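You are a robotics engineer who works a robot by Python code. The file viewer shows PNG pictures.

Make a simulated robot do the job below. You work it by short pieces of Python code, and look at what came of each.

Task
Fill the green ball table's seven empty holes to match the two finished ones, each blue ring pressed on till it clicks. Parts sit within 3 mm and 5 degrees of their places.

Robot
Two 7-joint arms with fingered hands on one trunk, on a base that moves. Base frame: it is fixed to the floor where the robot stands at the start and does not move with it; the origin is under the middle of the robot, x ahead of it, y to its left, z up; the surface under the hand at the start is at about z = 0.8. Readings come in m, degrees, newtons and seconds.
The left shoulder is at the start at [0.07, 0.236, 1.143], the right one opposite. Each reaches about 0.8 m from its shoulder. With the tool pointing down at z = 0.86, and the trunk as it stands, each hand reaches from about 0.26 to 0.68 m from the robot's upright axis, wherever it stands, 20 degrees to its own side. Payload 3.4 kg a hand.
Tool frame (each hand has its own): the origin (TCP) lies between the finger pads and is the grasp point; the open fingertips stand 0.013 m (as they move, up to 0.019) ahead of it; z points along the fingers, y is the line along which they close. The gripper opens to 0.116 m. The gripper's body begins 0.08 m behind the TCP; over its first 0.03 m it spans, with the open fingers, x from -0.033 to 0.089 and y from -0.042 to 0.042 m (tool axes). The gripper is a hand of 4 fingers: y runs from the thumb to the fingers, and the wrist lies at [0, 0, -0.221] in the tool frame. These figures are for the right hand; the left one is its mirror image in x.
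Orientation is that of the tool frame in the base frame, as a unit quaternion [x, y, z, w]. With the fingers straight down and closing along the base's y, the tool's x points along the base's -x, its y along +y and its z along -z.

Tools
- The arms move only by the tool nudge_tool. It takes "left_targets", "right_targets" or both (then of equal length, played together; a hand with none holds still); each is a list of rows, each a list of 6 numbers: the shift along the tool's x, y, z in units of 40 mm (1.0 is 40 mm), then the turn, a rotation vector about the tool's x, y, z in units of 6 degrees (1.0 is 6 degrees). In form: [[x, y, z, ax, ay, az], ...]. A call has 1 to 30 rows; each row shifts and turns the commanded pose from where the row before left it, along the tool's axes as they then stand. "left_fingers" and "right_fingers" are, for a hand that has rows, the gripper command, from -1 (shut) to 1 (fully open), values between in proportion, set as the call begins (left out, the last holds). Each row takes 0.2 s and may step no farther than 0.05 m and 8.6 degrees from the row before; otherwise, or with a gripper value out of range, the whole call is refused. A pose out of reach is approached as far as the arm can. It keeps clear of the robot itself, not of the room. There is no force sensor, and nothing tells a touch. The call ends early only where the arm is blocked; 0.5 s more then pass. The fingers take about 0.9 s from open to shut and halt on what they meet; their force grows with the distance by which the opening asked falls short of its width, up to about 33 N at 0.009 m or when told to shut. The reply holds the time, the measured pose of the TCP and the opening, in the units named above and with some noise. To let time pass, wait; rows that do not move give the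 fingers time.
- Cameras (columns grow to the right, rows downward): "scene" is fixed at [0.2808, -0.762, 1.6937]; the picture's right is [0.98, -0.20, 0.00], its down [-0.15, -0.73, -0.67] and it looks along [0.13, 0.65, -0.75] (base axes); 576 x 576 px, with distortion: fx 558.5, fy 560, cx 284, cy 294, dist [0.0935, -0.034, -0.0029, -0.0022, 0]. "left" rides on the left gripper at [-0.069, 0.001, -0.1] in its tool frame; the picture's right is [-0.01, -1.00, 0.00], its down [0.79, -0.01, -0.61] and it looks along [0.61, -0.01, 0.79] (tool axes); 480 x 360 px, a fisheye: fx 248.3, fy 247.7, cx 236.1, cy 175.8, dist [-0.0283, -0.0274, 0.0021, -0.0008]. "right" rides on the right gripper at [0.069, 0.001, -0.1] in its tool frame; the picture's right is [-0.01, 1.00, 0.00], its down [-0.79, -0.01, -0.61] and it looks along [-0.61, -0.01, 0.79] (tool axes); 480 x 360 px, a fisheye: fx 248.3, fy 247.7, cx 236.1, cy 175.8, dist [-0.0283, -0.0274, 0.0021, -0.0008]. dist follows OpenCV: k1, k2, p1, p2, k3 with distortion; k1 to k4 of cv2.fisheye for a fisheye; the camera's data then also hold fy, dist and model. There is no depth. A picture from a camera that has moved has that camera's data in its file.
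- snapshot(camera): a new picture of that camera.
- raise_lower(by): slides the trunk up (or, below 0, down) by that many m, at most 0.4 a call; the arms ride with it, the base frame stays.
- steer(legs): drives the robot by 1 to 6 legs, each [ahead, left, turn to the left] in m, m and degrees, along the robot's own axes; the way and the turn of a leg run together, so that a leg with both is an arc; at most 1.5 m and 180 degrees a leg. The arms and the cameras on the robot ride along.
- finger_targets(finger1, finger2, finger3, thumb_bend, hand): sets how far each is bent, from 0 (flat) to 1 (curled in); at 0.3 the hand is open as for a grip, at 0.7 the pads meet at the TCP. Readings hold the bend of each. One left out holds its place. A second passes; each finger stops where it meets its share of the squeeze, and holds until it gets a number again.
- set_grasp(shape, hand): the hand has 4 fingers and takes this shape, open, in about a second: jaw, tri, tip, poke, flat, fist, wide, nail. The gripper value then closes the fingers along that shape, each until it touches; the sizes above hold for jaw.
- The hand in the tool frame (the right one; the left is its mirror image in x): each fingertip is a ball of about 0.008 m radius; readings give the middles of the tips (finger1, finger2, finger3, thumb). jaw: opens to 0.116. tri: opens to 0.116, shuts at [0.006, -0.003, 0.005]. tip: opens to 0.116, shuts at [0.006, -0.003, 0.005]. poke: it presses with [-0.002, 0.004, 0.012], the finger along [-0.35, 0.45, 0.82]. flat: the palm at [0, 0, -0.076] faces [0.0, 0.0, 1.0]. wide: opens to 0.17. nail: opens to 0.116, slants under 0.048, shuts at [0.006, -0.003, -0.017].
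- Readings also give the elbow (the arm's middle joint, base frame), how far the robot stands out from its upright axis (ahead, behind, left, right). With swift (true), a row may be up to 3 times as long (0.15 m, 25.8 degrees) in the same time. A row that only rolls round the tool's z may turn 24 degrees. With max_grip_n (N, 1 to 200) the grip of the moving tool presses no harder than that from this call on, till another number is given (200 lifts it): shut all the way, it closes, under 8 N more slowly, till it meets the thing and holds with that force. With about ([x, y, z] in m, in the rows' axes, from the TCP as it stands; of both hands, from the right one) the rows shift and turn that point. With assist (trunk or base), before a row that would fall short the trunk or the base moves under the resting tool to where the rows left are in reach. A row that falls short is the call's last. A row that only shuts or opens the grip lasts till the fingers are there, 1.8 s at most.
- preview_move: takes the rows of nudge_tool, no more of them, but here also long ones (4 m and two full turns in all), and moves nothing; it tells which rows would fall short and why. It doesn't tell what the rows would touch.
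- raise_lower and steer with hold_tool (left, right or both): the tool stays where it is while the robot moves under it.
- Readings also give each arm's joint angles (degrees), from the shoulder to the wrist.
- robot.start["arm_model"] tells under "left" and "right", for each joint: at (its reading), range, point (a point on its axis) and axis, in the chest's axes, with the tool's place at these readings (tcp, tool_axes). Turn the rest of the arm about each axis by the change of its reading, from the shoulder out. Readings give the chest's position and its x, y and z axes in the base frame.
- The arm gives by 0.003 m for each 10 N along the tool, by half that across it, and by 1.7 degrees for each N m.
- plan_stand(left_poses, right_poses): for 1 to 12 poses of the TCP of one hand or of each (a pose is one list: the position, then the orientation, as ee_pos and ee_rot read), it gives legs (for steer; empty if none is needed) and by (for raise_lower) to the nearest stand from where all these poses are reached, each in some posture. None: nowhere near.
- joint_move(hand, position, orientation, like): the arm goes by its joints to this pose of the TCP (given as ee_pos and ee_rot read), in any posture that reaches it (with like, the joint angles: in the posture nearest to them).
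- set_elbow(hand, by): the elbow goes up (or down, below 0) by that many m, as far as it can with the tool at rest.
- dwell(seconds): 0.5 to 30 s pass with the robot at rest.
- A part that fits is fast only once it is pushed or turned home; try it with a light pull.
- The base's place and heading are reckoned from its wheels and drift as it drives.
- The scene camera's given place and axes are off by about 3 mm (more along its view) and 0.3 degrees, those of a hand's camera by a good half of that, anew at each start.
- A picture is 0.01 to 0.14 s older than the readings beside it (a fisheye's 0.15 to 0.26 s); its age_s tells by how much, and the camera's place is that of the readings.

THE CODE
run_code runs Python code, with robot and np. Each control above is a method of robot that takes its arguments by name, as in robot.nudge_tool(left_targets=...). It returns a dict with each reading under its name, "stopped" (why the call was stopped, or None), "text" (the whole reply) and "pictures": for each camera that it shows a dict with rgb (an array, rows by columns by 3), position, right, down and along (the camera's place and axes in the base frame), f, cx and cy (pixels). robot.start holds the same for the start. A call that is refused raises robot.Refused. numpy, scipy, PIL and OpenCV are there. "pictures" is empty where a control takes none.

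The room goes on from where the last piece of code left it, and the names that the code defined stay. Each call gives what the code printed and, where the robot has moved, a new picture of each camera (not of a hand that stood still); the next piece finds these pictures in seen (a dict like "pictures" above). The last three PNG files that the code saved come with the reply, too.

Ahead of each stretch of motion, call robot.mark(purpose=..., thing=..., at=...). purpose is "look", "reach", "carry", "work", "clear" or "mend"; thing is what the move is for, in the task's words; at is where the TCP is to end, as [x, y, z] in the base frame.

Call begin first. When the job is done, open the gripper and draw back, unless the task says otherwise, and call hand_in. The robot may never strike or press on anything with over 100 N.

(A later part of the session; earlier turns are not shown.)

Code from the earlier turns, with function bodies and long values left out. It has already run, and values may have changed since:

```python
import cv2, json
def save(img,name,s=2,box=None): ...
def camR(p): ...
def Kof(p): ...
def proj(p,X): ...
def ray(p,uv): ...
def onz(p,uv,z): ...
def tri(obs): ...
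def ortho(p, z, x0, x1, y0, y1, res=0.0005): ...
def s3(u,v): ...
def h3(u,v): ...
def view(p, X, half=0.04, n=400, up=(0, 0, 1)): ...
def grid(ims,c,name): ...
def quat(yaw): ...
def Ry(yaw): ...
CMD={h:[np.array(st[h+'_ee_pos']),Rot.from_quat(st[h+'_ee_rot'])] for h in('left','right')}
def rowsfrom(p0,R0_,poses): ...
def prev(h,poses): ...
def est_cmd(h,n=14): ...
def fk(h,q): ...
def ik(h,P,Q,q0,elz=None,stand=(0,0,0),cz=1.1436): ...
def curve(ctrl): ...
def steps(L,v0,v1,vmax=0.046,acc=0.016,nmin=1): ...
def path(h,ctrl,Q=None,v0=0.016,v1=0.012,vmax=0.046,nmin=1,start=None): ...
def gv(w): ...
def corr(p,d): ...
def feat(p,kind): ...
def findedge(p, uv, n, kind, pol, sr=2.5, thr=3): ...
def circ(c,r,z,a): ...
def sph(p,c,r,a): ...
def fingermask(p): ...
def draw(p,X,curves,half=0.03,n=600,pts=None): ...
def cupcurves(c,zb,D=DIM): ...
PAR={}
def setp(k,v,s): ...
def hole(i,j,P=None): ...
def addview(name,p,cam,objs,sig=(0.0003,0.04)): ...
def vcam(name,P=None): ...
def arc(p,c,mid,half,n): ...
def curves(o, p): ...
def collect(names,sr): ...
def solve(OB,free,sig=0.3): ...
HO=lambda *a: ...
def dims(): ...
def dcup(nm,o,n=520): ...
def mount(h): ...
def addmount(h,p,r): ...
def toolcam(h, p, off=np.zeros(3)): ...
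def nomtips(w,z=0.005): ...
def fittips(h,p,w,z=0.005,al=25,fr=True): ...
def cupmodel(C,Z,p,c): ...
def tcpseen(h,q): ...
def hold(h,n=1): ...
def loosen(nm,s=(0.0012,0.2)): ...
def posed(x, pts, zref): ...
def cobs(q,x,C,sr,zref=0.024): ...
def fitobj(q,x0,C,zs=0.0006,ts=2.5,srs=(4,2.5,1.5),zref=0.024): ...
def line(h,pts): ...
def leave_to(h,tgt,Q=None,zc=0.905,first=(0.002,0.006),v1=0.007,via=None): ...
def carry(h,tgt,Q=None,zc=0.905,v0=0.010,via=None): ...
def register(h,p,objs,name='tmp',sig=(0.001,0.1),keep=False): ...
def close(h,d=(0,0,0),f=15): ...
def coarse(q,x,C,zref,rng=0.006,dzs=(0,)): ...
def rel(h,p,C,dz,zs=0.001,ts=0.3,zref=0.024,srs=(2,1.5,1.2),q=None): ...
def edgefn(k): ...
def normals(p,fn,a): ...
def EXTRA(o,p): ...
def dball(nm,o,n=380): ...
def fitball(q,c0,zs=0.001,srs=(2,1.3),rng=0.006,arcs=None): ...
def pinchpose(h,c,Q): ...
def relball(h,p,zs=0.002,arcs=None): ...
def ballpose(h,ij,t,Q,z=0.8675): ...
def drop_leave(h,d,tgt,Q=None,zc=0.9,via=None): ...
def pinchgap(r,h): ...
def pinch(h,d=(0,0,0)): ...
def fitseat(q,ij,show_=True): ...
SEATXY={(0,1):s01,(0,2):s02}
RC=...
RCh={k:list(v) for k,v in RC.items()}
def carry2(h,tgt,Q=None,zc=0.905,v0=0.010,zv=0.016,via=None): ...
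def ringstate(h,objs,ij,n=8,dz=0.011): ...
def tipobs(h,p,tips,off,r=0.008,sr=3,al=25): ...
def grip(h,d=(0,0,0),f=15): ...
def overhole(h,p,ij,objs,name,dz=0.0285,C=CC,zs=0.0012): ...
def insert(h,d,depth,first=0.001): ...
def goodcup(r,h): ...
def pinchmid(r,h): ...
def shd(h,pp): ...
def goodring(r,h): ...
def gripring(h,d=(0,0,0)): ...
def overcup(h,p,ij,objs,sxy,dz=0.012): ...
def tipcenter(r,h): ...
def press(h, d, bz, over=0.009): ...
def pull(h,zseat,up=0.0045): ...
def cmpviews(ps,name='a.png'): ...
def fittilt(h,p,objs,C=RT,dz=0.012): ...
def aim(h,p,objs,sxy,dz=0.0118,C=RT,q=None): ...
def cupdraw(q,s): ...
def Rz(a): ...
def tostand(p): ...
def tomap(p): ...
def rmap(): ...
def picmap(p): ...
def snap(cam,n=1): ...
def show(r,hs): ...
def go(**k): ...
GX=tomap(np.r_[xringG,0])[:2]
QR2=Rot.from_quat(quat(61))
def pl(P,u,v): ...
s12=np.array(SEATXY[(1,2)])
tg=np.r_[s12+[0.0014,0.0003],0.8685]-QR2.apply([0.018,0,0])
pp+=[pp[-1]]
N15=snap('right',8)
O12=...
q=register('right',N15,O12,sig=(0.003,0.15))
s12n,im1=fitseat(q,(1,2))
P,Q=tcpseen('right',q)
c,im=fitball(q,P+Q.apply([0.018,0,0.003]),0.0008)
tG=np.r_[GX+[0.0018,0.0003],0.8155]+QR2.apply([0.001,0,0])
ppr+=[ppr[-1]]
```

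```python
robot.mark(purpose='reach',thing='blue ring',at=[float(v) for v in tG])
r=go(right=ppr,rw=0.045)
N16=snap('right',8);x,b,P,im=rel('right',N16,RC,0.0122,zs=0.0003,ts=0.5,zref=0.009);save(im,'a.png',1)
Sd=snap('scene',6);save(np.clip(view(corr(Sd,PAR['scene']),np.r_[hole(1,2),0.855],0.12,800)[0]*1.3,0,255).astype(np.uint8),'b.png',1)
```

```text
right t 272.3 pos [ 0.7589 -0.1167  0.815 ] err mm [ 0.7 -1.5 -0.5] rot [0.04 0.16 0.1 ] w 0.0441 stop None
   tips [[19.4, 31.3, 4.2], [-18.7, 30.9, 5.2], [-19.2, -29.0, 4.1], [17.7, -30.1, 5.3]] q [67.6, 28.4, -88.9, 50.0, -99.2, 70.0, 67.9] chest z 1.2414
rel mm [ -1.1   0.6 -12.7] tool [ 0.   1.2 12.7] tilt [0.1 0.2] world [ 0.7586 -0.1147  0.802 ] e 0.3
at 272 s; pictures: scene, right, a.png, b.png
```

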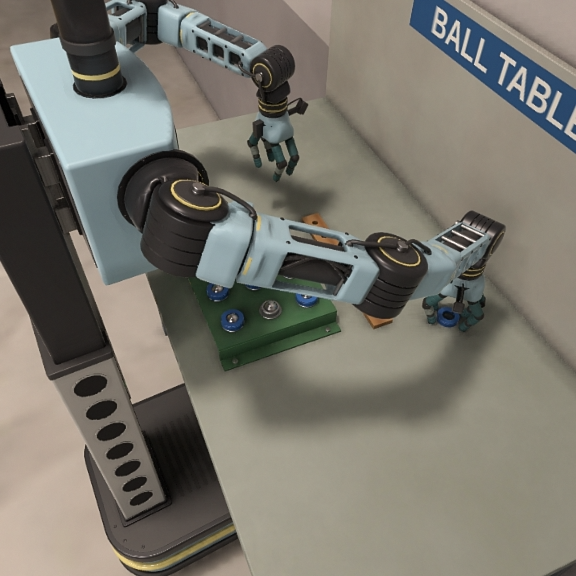

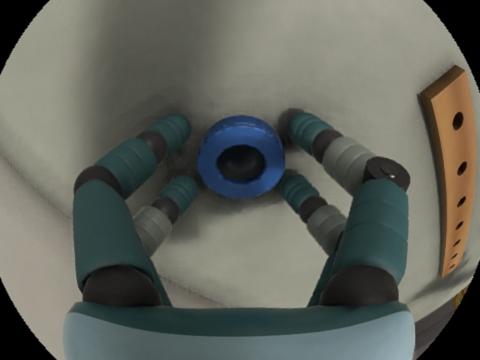

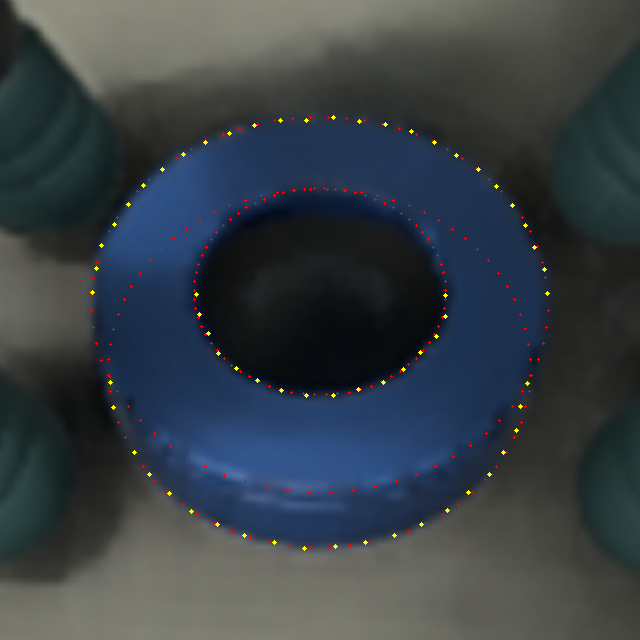

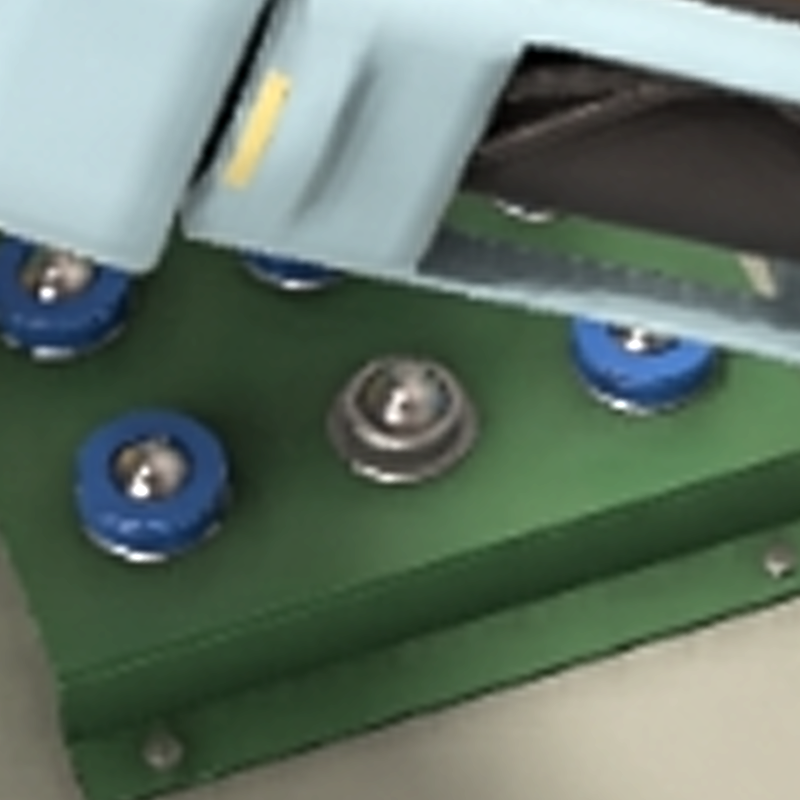

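```python
d=QR2.apply([0.0007,0.0011,0.0009])
r=gripring('right',d);tcv=tipcenter(r,'right');print(tcv)
RTr={k:list(v) for k,v in RCh.items()};RTr['bot'][3]=22;RTr['bot'][4]=6;print(RTr)
N17=snap('right',6);qq=corr(N17,PAR['right']);P17,Q17=tcpseen('right',qq)
_,x,b,im=aim('right',N17,None,GX,dz=0.0112,C=RTr,q=qq);save(im,'b.png',1);tl=Q17.inv().apply(b-P17)
tips=np.abs(np.array(r['right_fingertips'])[:,1])
if 0.0155<tips.mean()<0.0215 and np.abs(np.degrees(x[3:])).max()<3:
    sxy=np.array(SEATXY[(1,2)])
    t=np.r_[sxy+[0.0015,0.002]-QR2.apply([tl[0],tl[1],0])[:2],0.869]
    pp=carry2('right',t,QR2,zc=0.892);print(len(pp),shd('right',pp));print(np.array([x[0] for x in pp]).round(4))
    assert shd('right',pp)[0]>=0.238
    robot.mark(purpose='carry',thing='blue ring',at=[float(v) for v in t])
    r=go(right=pp);print(tipcenter(r,'right'))
    N18=snap('right',8)
```

```text
right t 273.9 pos [ 0.7572 -0.1148  0.8126] err mm [ 0.3  0.4 -2. ] rot [ 0.  -0.   0.1] w 0.0228 stop None
   tips [[18.9, 13.6, 3.0], [-19.0, 20.7, 4.8], [-19.4, -20.7, 3.6], [19.7, -10.9, 2.1]] q [67.5, 28.8, -89.0, 51.0, -99.5, 69.8, 68.6] chest z 1.2414
[-0.0035  0.      0.026 ]
{'top': [0.02188, 0.0122, 180, 92, 26, 'blue', -1], 'ap': [0.0121, 0.0122, 0, 85, 16, 'blue', 1], 'bot': [0.02188, 0.0003, 0, 22, 6, 'blue', -1]}
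tcp [ 0.7575 -0.1154  0.8122] tool [-2.1 -0.4 11.2] tilt [ 1.  -0.2] bot-cup [1.95 0.86] over plate -39.3 e 0.27
14 (np.float64(0.265), np.float64(0.547))
[[ 0.7559 -0.1151  0.8245]
 [ 0.7435 -0.1131  0.8469]
 [ 0.7083 -0.1073  0.8682]
 [ 0.6646 -0.1001  0.8799]
 [ 0.6196 -0.0927  0.8859]
 [ 0.5744 -0.0853  0.8886]
 [ 0.5291 -0.0778  0.8901]
 [ 0.4838 -0.0704  0.8914]
 [ 0.4385 -0.0629  0.8922]
 [ 0.4021 -0.0569  0.8913]
 [ 0.3975 -0.0562  0.874 ]
 [ 0.3975 -0.0562  0.869 ]
 [ 0.3975 -0.0562  0.869 ]
 [ 0.3975 -0.0562  0.869 ]]
right t 276.8 pos [ 0.3985 -0.056   0.869 ] err mm [1.  0.2 0. ] rot [ 0.  -0.   0.1] w 0.0219 stop None
   tips [[18.1, 12.2, 2.2], [-19.0, 20.7, 4.8], [-19.0, -22.3, 4.6], [19.9, -9.8, 1.2]] q [63.0, 42.5, -102.0, 136.5, -125.9, 84.8, 142.7] chest z 1.2399
[-0.0044 -0.0008  0.026 ]
at 277 s; pictures: scene, right, b.png
```

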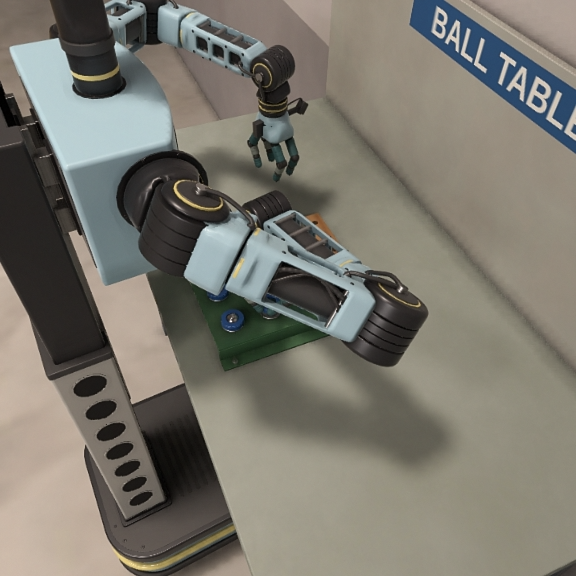

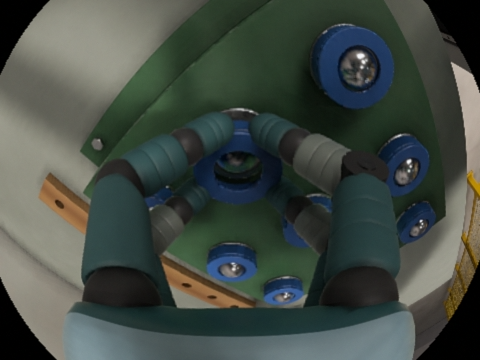

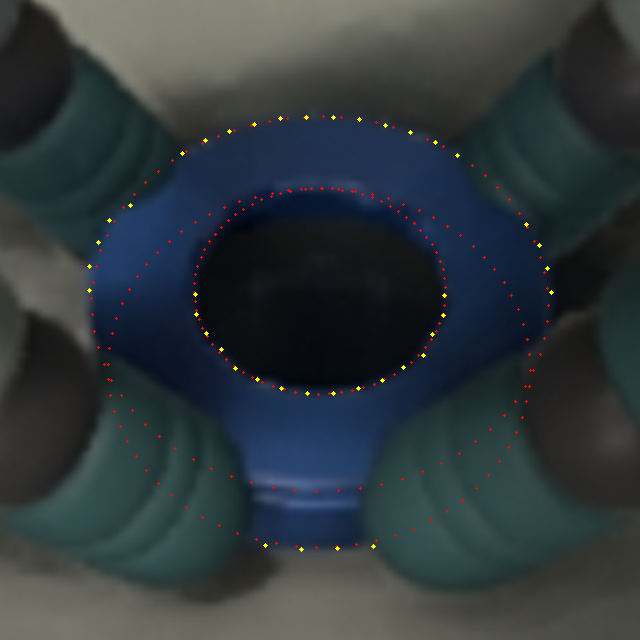

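```python
q=register('right',N18,O12,sig=(0.003,0.15))
for dz in(0.0105,0.0115):
    _,x,b,im=aim('right',N18,O12,sxy,dz=dz,C=RTr,q=q);print(Rz(-61).apply(np.r_[b[:2]-sxy,0])*1000)
P,Q=tcpseen('right',q);x0=x.copy();x,b,im,e=fitobj(q,x0,RTr,0.004,10,(2,1.5,1.2),0.009);print('free',Q.inv().apply(b-P)*1000,np.degrees(x[3:]),Rz(-61).apply(np.r_[b[:2]-sxy,0])*1000,(b[2]-PAR['zp'][0])*1000,e)
q17=corr(N17,PAR['right']);x0=np.r_[P17+Q17.apply([-0.002,0,0.011]),0,0];x1,b1,_,e=fitobj(q17,x0,RTr,0.004,10,(2,1.5,1.2),0.009);print('free17',Q17.inv().apply(b1-P17)*1000,np.degrees(x1[3:]))
q16=corr(N16,PAR['right']);P16,Q16=tcpseen('right',q16);x0=np.r_[P16+Q16.apply([0,0.001,0.0127]),0,0];x1,b1,_,e=fitobj(q16,x0,RTr,0.004,10,(2,1.5,1.2),0.009);print('free16',Q16.inv().apply(b1-P16)*1000,np.degrees(x1[3:]),P16)
print('cmd-seen',(CMD['right'][0]-P)*1000)
grid([im,cupdraw(q,sxy)],2,'a.png');cmpviews([N16,N17,N18],'b.png')
```

```text
reg [ 0.7 -1.7 -0.7  0.8  0.2  0.4] [0.3 0.4 0.2 1.8 1.4 1.1] 0.31
tcp [ 0.3957 -0.0575  0.8687] tool [-2.1 -0.6 10.5] tilt [-0.4 -1.1] bot-cup [-0.15  0.56] over plate 17.8 e 0.35
[0.4145 0.4044 0.    ]
tcp [ 0.3957 -0.0575  0.8687] tool [-3.  -0.7 11.5] tilt [ 0.4 -1.3] bot-cup [0.31 1.35] over plate 16.8 e 0.35
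[1.327  0.3861 0.    ]
free [-1.2813 -0.5437  9.5683] [-1.0078 -0.6096] [-0.3769  0.5049  0.    ] 18.73105603434022 0.3463091272484617
free17 [-0.9182 -0.3118  9.7734] [0.0197 0.6979]
free16 [-0.1593  1.2343 13.0175] [0.4057 0.3373] [ 0.7597 -0.1153  0.8147]
cmd-seen [1.8334 1.2568 0.3142]
at 277 s; pictures: a.png, b.png
```

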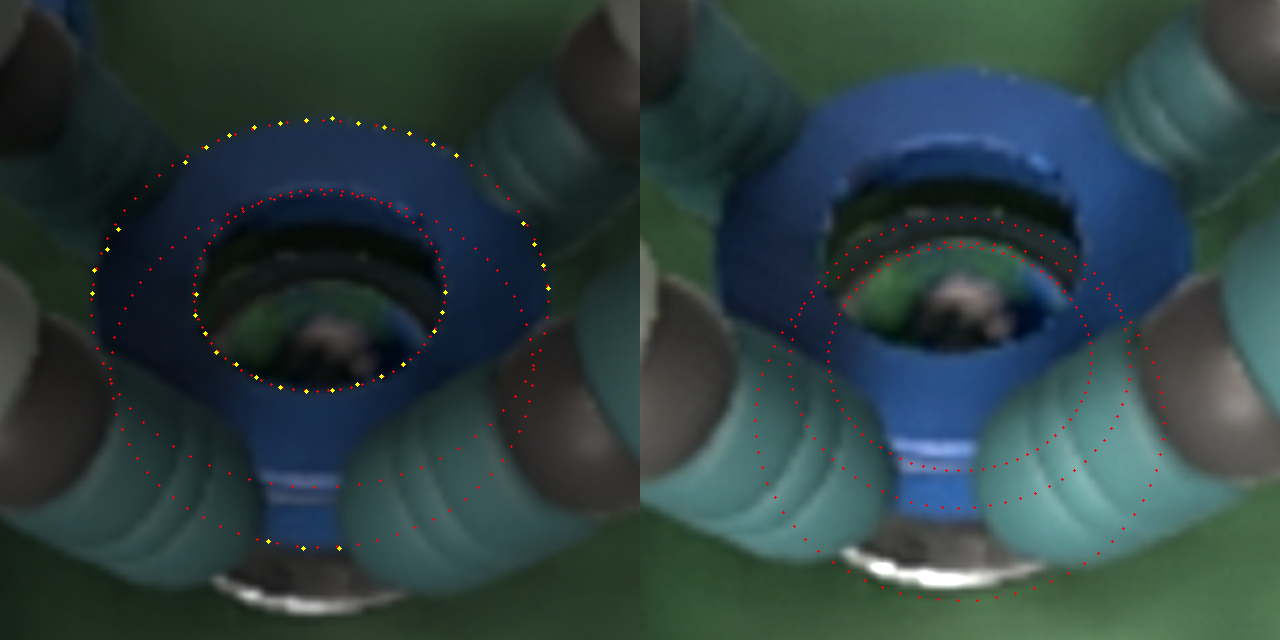

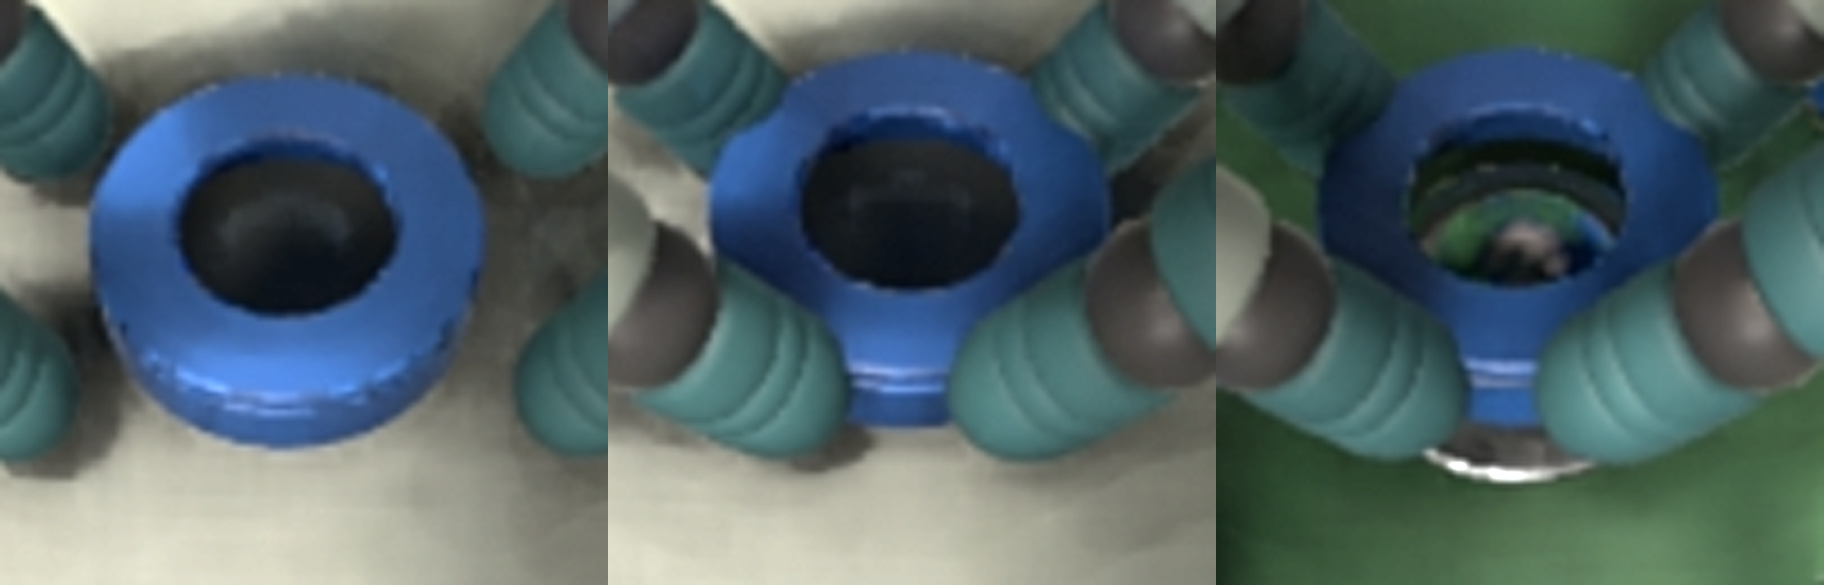

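```python
p=CMD['right'][0].copy();P2=p+[-0.00065,-0.0004,0]
robot.mark(purpose='carry',thing='blue ring',at=[float(P2[0]),float(P2[1]),0.8617])
r=go(right=line('right',[np.r_[P2[:2],z] for z in(0.868,0.8665,0.8645,0.8628,0.8617,0.8617,0.8617)]))
N19=snap('right',8);q=register('right',N19,O12,sig=(0.003,0.15));q,x,b,im=aim('right',N19,O12,sxy,dz=0.0105,C=RTr,q=q)
cmpviews([N18,N19],'b.png')
```

```text
right t 278.3 pos [ 0.396  -0.0568  0.8656] err mm [-0.8 -0.2  3.9] rot [0.26 0.02 0.  ] w 0.0219 stop None
   tips [[18.1, 12.2, 2.2], [-19.0, 20.7, 4.8], [-19.0, -22.3, 4.6], [19.9, -9.8, 1.2]] q [62.4, 42.8, -102.4, 136.2, -127.0, 84.1, 142.5] chest z 1.24
reg [ 1.3 -1.6  1.   1.9  1.3  3. ] [0.3 0.4 0.2 1.7 1.3 1.1] 0.29
tcp [ 0.3947 -0.0574  0.8633] tool [-2.6 -0.6 10.5] tilt [ 1.6 -2.4] bot-cup [-0.91  1.17] over plate 12.4 e 0.38
at 279 s; pictures: scene, right, b.png
```

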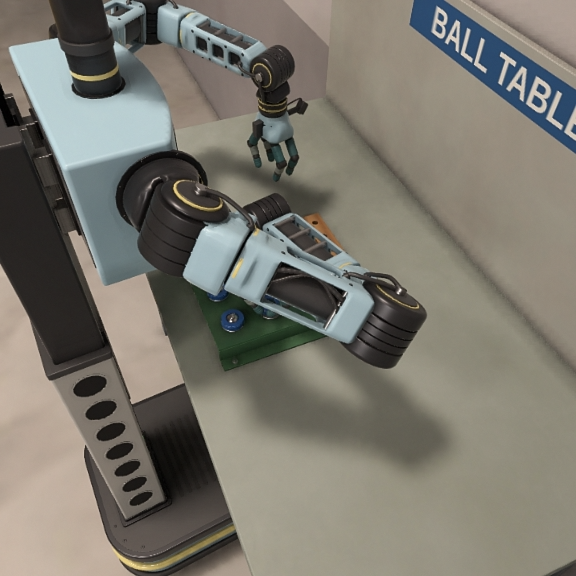

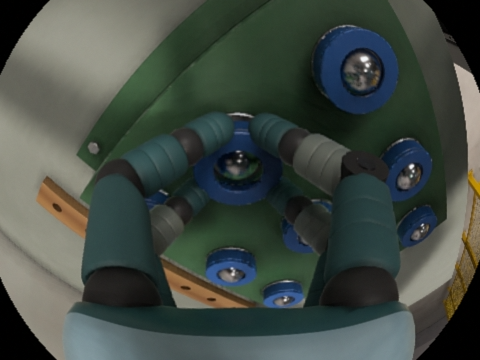

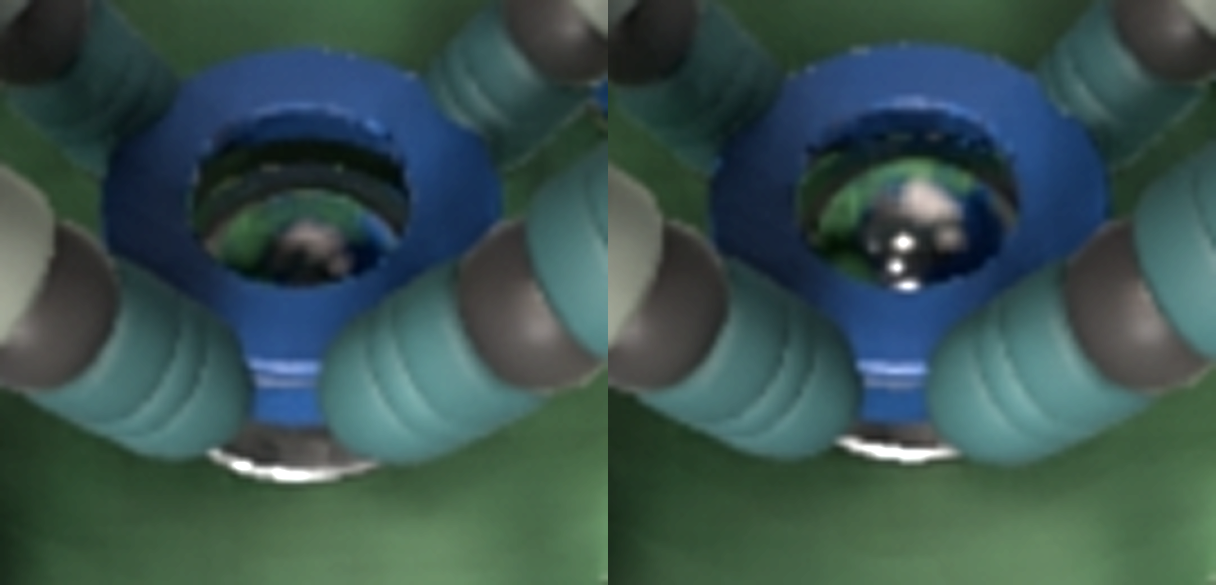

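```python
p=CMD['right'][0].copy();P2=p+[0.0007,0.0008,0]
robot.mark(purpose='mend',thing='blue ring',at=[float(P2[0]),float(P2[1]),0.861])
r=go(right=line('right',[np.r_[p[:2],0.865]]+[np.r_[P2[:2],0.8668]]*3))
N20=snap('right',8);q=register('right',N20,O12,sig=(0.003,0.15));q,x,b,im=aim('right',N20,O12,sxy,dz=0.0096,C=RTr,q=q);print(Rz(-61).apply(np.r_[b[:2]-sxy,0])*1000)
q19=register('right',N19,O12,sig=(0.003,0.15));_,x,b,_=aim('right',N19,O12,sxy,dz=0.0094,C=RTr,q=q19);print(Rz(-61).apply(np.r_[b[:2]-sxy,0])*1000)
grid([cupdraw(q19,sxy),cupdraw(q,sxy)],2,'a.png')
```

```text
right t 279.5 pos [ 0.3967 -0.056   0.8659] err mm [-0.8 -0.2 -0.9] rot [-0.1  -0.06  0.1 ] w 0.0219 stop None
   tips [[18.1, 12.2, 2.2], [-19.0, 20.7, 4.8], [-19.0, -22.3, 4.6], [19.9, -9.8, 1.2]] q [62.5, 42.5, -102.1, 136.1, -126.4, 84.5, 142.4] chest z 1.2398
reg [ 1.7 -2.3 -0.2  1.1  1.5  2.3] [0.3 0.4 0.2 1.7 1.3 1.1] 0.21
tcp [ 0.395  -0.0574  0.8644] tool [-1.5 -0.6  9.6] tilt [-0.6 -0.9] bot-cup [-1.17  0.12] over plate 14.4 e 0.2
[-0.4671  1.0818  0.    ]
reg [ 1.3 -1.6  1.   1.9  1.3  3. ] [0.3 0.4 0.2 1.7 1.3 1.1] 0.29
tcp [ 0.3947 -0.0574  0.8633] tool [-1.7 -0.6  9.4] tilt [ 0.7 -2. ] bot-cup [-1.33  0.31] over plate 13.5 e 0.21
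[-0.3693  1.3149  0.    ]
at 280 s; pictures: scene, a.png
```

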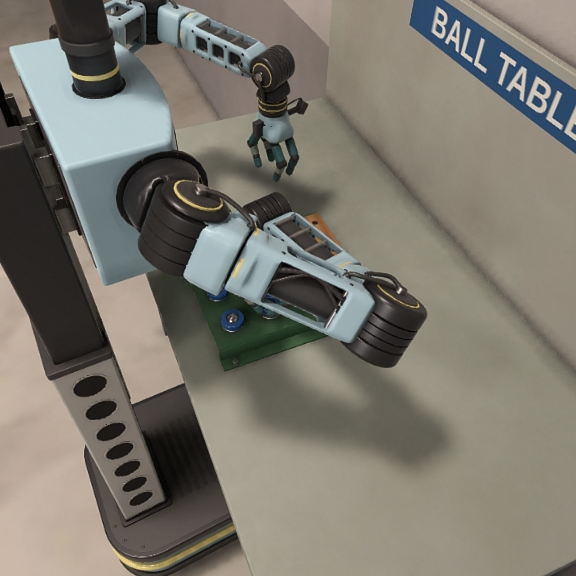

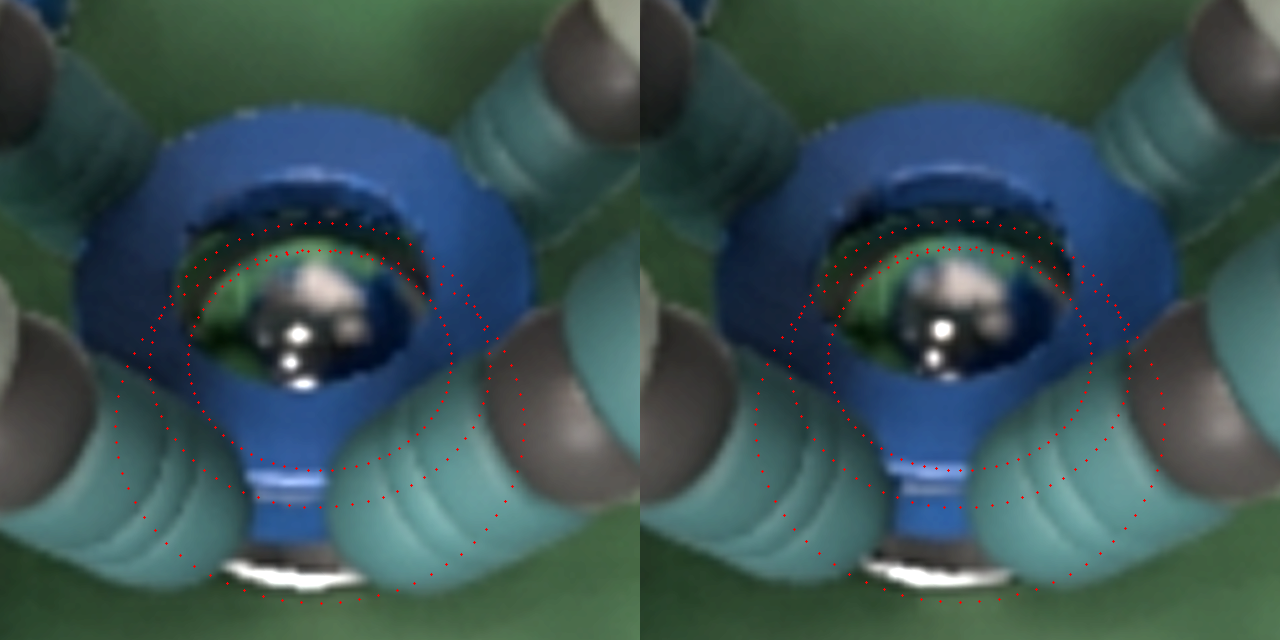

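```python
p=CMD['right'][0].copy();P2=p+[0.0005,0.0006,0]
robot.mark(purpose='carry',thing='blue ring',at=[float(P2[0]),float(P2[1]),0.861])
r=go(right=line('right',[np.r_[P2[:2],z] for z in(0.8668,0.866,0.8645,0.8625,0.861,0.861,0.861)]))
N21=snap('right',8);q=register('right',N21,O12,sig=(0.003,0.15));q,x,b,im=aim('right',N21,O12,sxy,dz=0.0096,C=RTr,q=q);print(Rz(-61).apply(np.r_[b[:2]-sxy,0])*1000)
cmpviews([N19,N20,N21],'b.png')
```

```text
right t 281.0 pos [ 0.3984 -0.0553  0.8601] err mm [ 0.4 -0.1 -0.9] rot [-0.1  -0.06  0.1 ] w 0.0219 stop None
   tips [[18.1, 12.2, 2.2], [-19.0, 20.7, 4.8], [-19.0, -22.3, 4.6], [19.9, -9.8, 1.2]] q [62.0, 42.2, -102.5, 135.2, -127.1, 84.1, 142.3] chest z 1.2399
reg [ 1.9 -2.2 -0.6  1.8  0.7  1.1] [0.3 0.4 0.1 1.7 1.2 1.1] 0.3
tcp [ 0.3952 -0.0568  0.86  ] tool [-1.4 -0.6  9.6] tilt [-0.6 -0.9] bot-cup [-0.99  0.61] over plate 10.0 e 0.21
[0.051 1.165 0.   ]
at 281 s; pictures: scene, right, b.png
```

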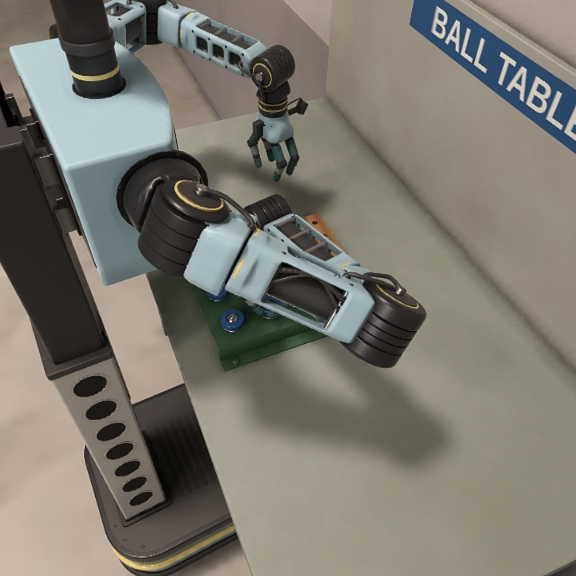

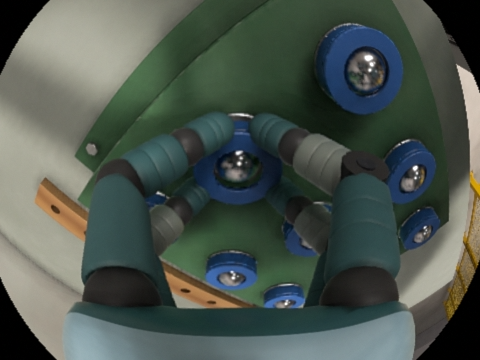

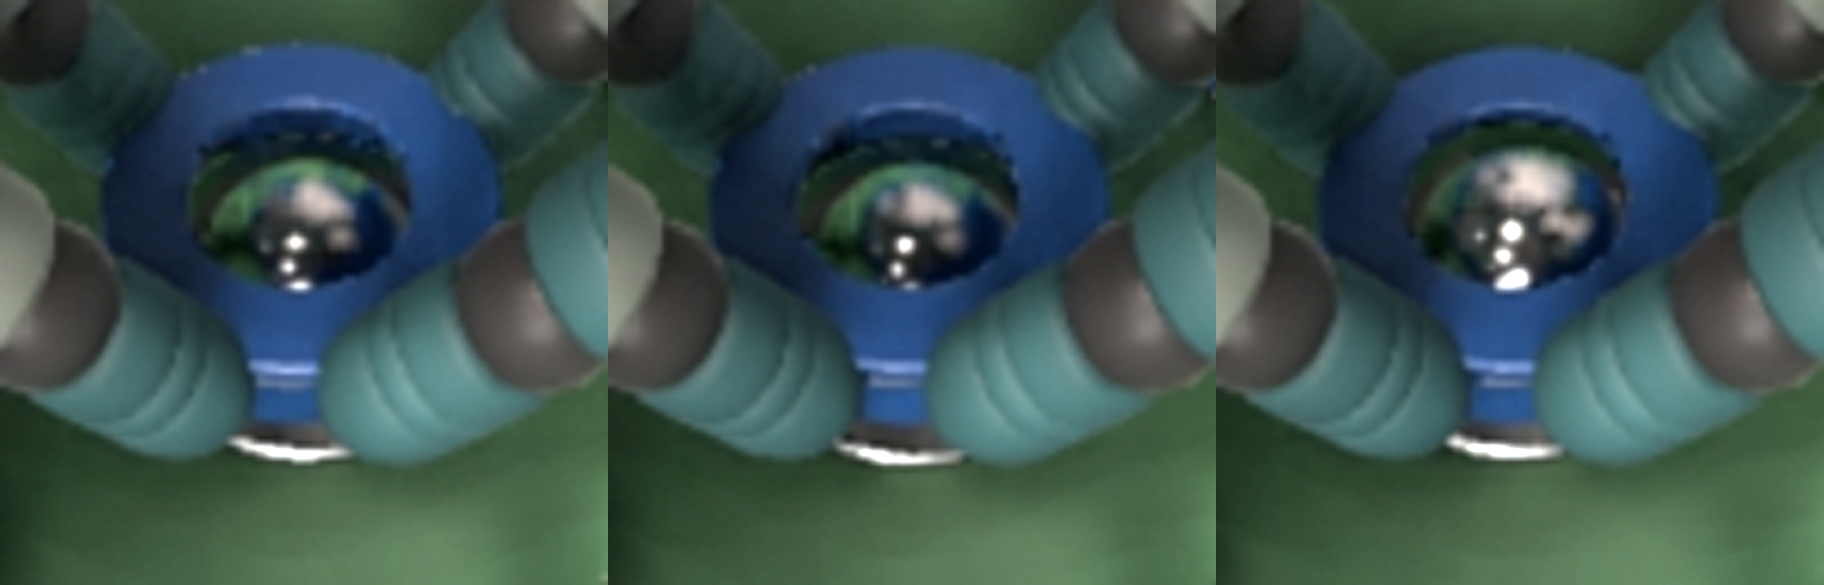

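```python
p=CMD['right'][0].copy()
robot.mark(purpose='work',thing='blue ring',at=[float(v) for v in np.r_[p[:2],0.855]])
r=go(right=line('right',[np.r_[p[:2],z] for z in(0.858,0.855,0.852,0.849,0.847,0.847,0.847)]))
N22=snap('right',8);q=register('right',N22,O12,sig=(0.003,0.15));q,x,b,im=aim('right',N22,O12,sxy,dz=0.0087,C=RTr,q=q)
cmpviews([N20,N21,N22],'b.png')
```

```text
right t 282.5 pos [ 0.3966 -0.0563  0.8545] err mm [-1.4 -1.1  7.5] rot [0.1  0.06 0.1 ] w 0.0226 stop None
   tips [[18.8, 11.3, 1.7], [-19.0, 20.5, 2.7], [-18.9, -22.6, 3.6], [19.9, -9.8, 1.2]] q [61.3, 42.2, -102.8, 134.2, -128.0, 83.1, 141.6] chest z 1.2411
reg [ 2.  -3.1  0.2 -0.1 -1.   1.2] [0.3 0.4 0.1 1.6 1.2 1.1] 0.33
tcp [ 0.3943 -0.0569  0.8533] tool [-1.7 -1.3  8.7] tilt [1.2 0.6] bot-cup [-1.12  0.45] over plate 4.2 e 0.27
at 283 s; pictures: scene, right, b.png
```

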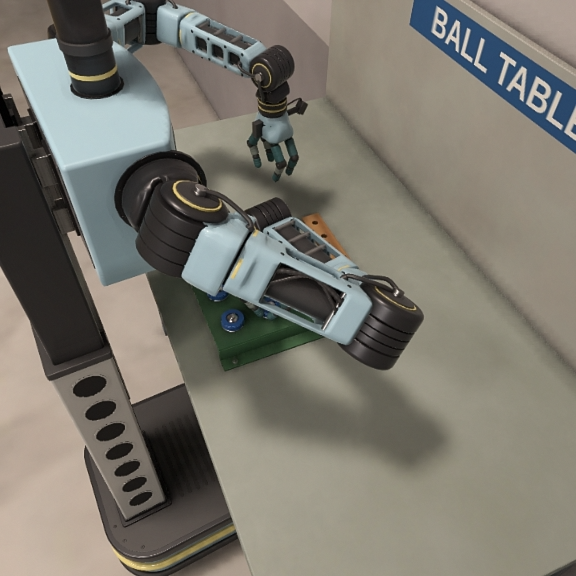

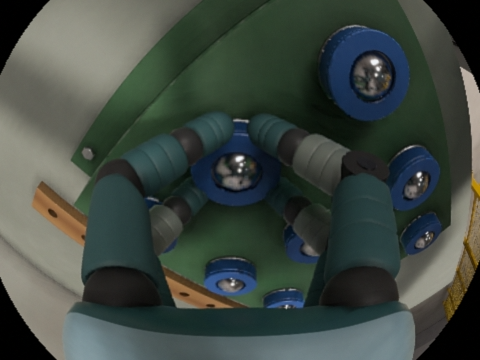

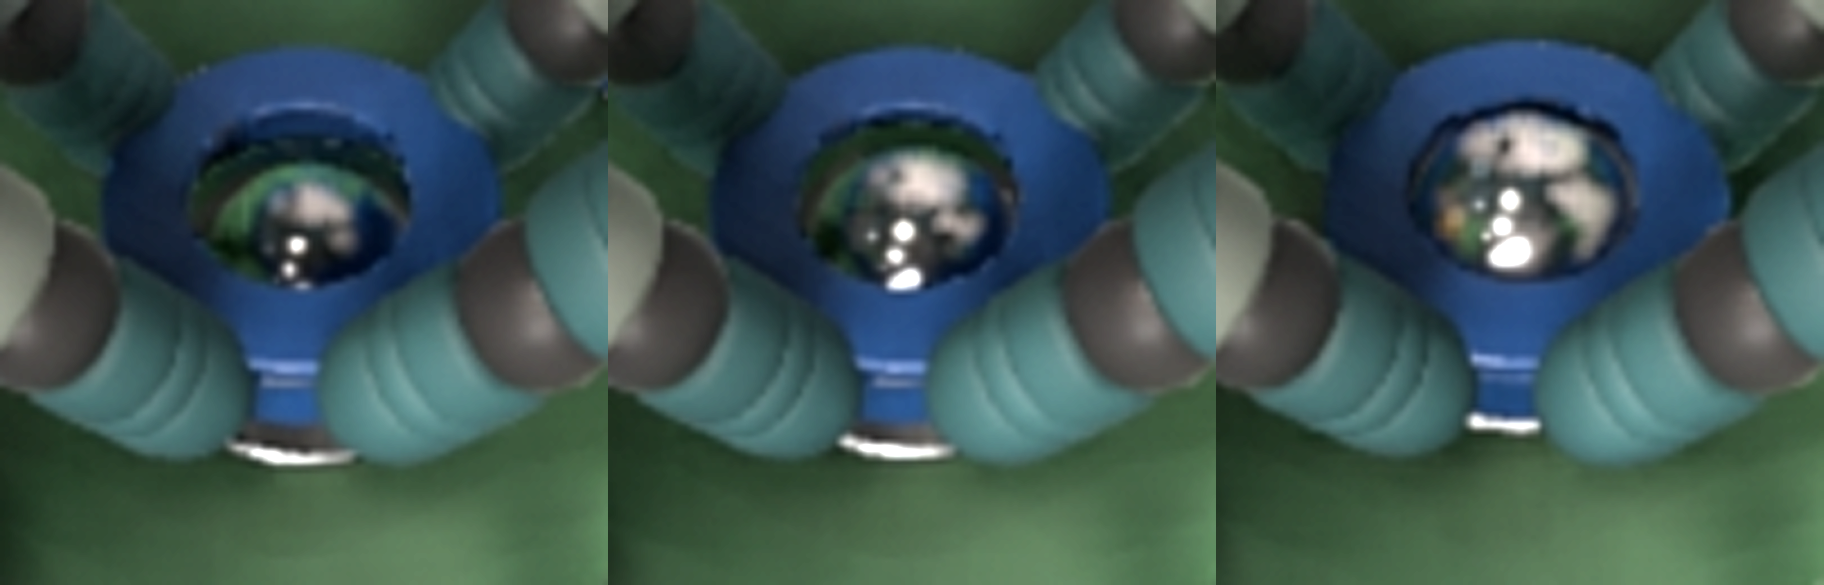

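```python
p=CMD['right'][0].copy()
robot.mark(purpose='work',thing='blue ring',at=[float(p[0]),float(p[1]),0.860])
r=pull('right',0.8557)
N23=snap('right',8);q=register('right',N23,O12,sig=(0.003,0.15));q,x,b,im=aim('right',N23,O12,sxy,dz=0.0095,C=RTr,q=q)
cmpviews([N21,N22,N23],'b.png')
```

```text
right t 283.6 pos [ 0.3972 -0.0553  0.8584] err mm [-0.8 -0.1 -1.8] rot [-0.12  0.2   0.1 ] w 0.0221 stop None
   tips [[19.4, 11.3, 2.4], [-20.1, 18.9, 4.0], [-18.7, -22.2, 3.8], [19.9, -9.8, 1.2]] q [61.5, 42.3, -102.3, 134.9, -127.3, 83.9, 141.9] chest z 1.2404
reg [ 2.  -3.9  1.1  0.7  0.9 -0.2] [0.3 0.4 0.1 1.7 1.2 1.1] 0.33
tcp [ 0.3952 -0.0567  0.8562] tool [-1.6 -0.9  9.5] tilt [-2.3 -0.8] bot-cup [-0.63  0.76] over plate 6.3 e 0.29
at 284 s; pictures: scene, right, b.png
```

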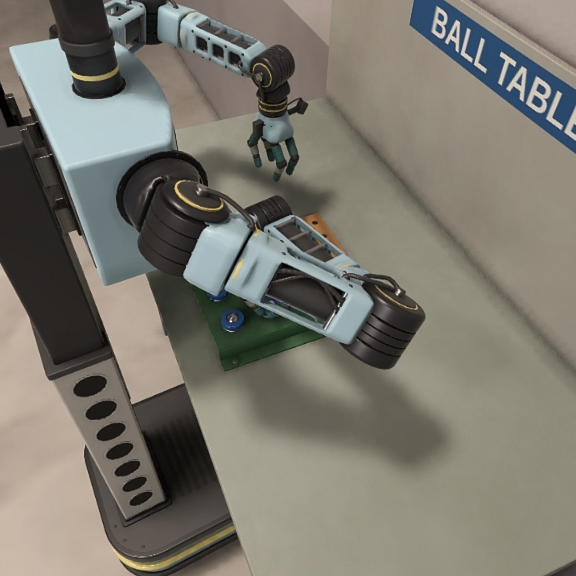

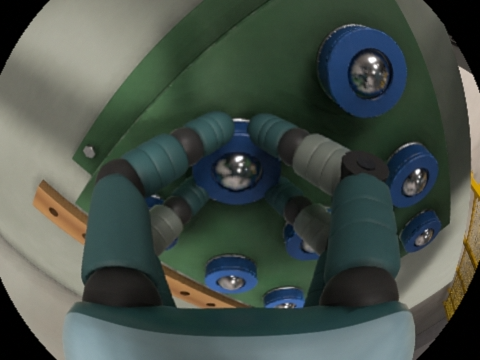

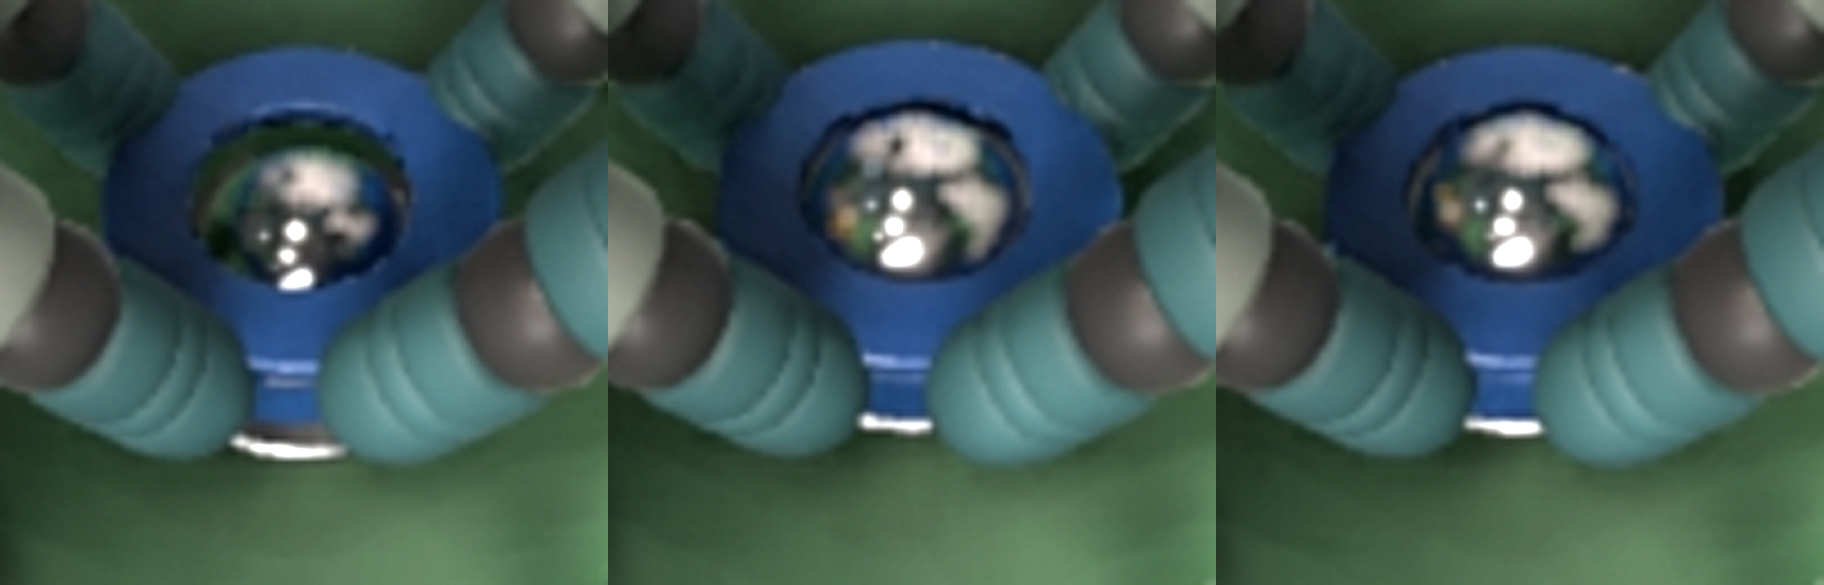

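```python
p=CMD['right'][0].copy()
robot.mark(purpose='work',thing='blue ring',at=[float(p[0]),float(p[1]),0.8535])
r=go(right=line('right',[np.r_[p[:2],z] for z in(0.8565,0.8535)]))
tW=np.array([0.49,-0.07,1.0])
p0,R0=CMD['right'];pre=hold('right',2)+[(p0+[0,0,dz],R0) for dz in(0.002,0.007)]
pp=pre+path('right',[np.r_[p0[:2],0.897],[0.45,-0.055,0.935],tW],QR2,v0=0.018,v1=0.014,start=pre[-1]);pp+=[pp[-1]]
print(len(pp),shd('right',pp));print(np.array([x[0] for x in pp]).round(3))
assert shd('right',pp)[0]>0.24
robot.mark(purpose='clear',thing='blue ring',at=[float(v) for v in tW])
r=go(right=pp,rw=0.050)
F1=snap('right',10);F2=snap('left',10);F3=snap('scene',10)
q=corr(F1,PAR['right']);save(np.clip(ortho(q,0.857,0.23,0.53,-0.14,0.19,res=0.0003)*1.4,0,255).astype(np.uint8),'a.png',1)
save(F1['rgb'],'b.png',2.5)
```

```text
right t 284.3 pos [ 0.3979 -0.0561  0.8557] err mm [-0.1 -0.9  2.2] rot [ 0.16 -0.04  0.  ] w 0.0222 stop None
   tips [[19.4, 11.3, 2.4], [-20.1, 18.9, 4.0], [-18.7, -22.2, 3.8], [19.9, -9.8, 1.2]] q [61.1, 42.1, -102.6, 134.4, -128.1, 83.6, 141.9] chest z 1.2407
11 (np.float64(0.267), np.float64(0.289))
[[ 0.398 -0.055  0.854]
 [ 0.398 -0.055  0.854]
 [ 0.398 -0.055  0.856]
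 [ 0.398 -0.055  0.86 ]
 [ 0.4   -0.055  0.877]
 [ 0.412 -0.055  0.905]
 [ 0.443 -0.057  0.934]
 [ 0.468 -0.063  0.967]
 [ 0.483 -0.068  0.989]
 [ 0.49  -0.07   1.   ]
 [ 0.49  -0.07   1.   ]]
right t 287.5 pos [ 0.4899 -0.0714  0.9987] err mm [-0.1 -1.4 -1.3] rot [0.2  0.12 0.  ] w 0.0511 stop None
   tips [[18.7, 32.7, 5.1], [-19.1, 32.7, 4.3], [-18.4, -34.8, 4.6], [17.8, -34.1, 4.1]] q [77.9, 52.0, -82.7, 134.0, -97.0, 93.4, 126.1] chest z 1.2422
at 287 s; pictures: scene, right, a.png, b.png
```

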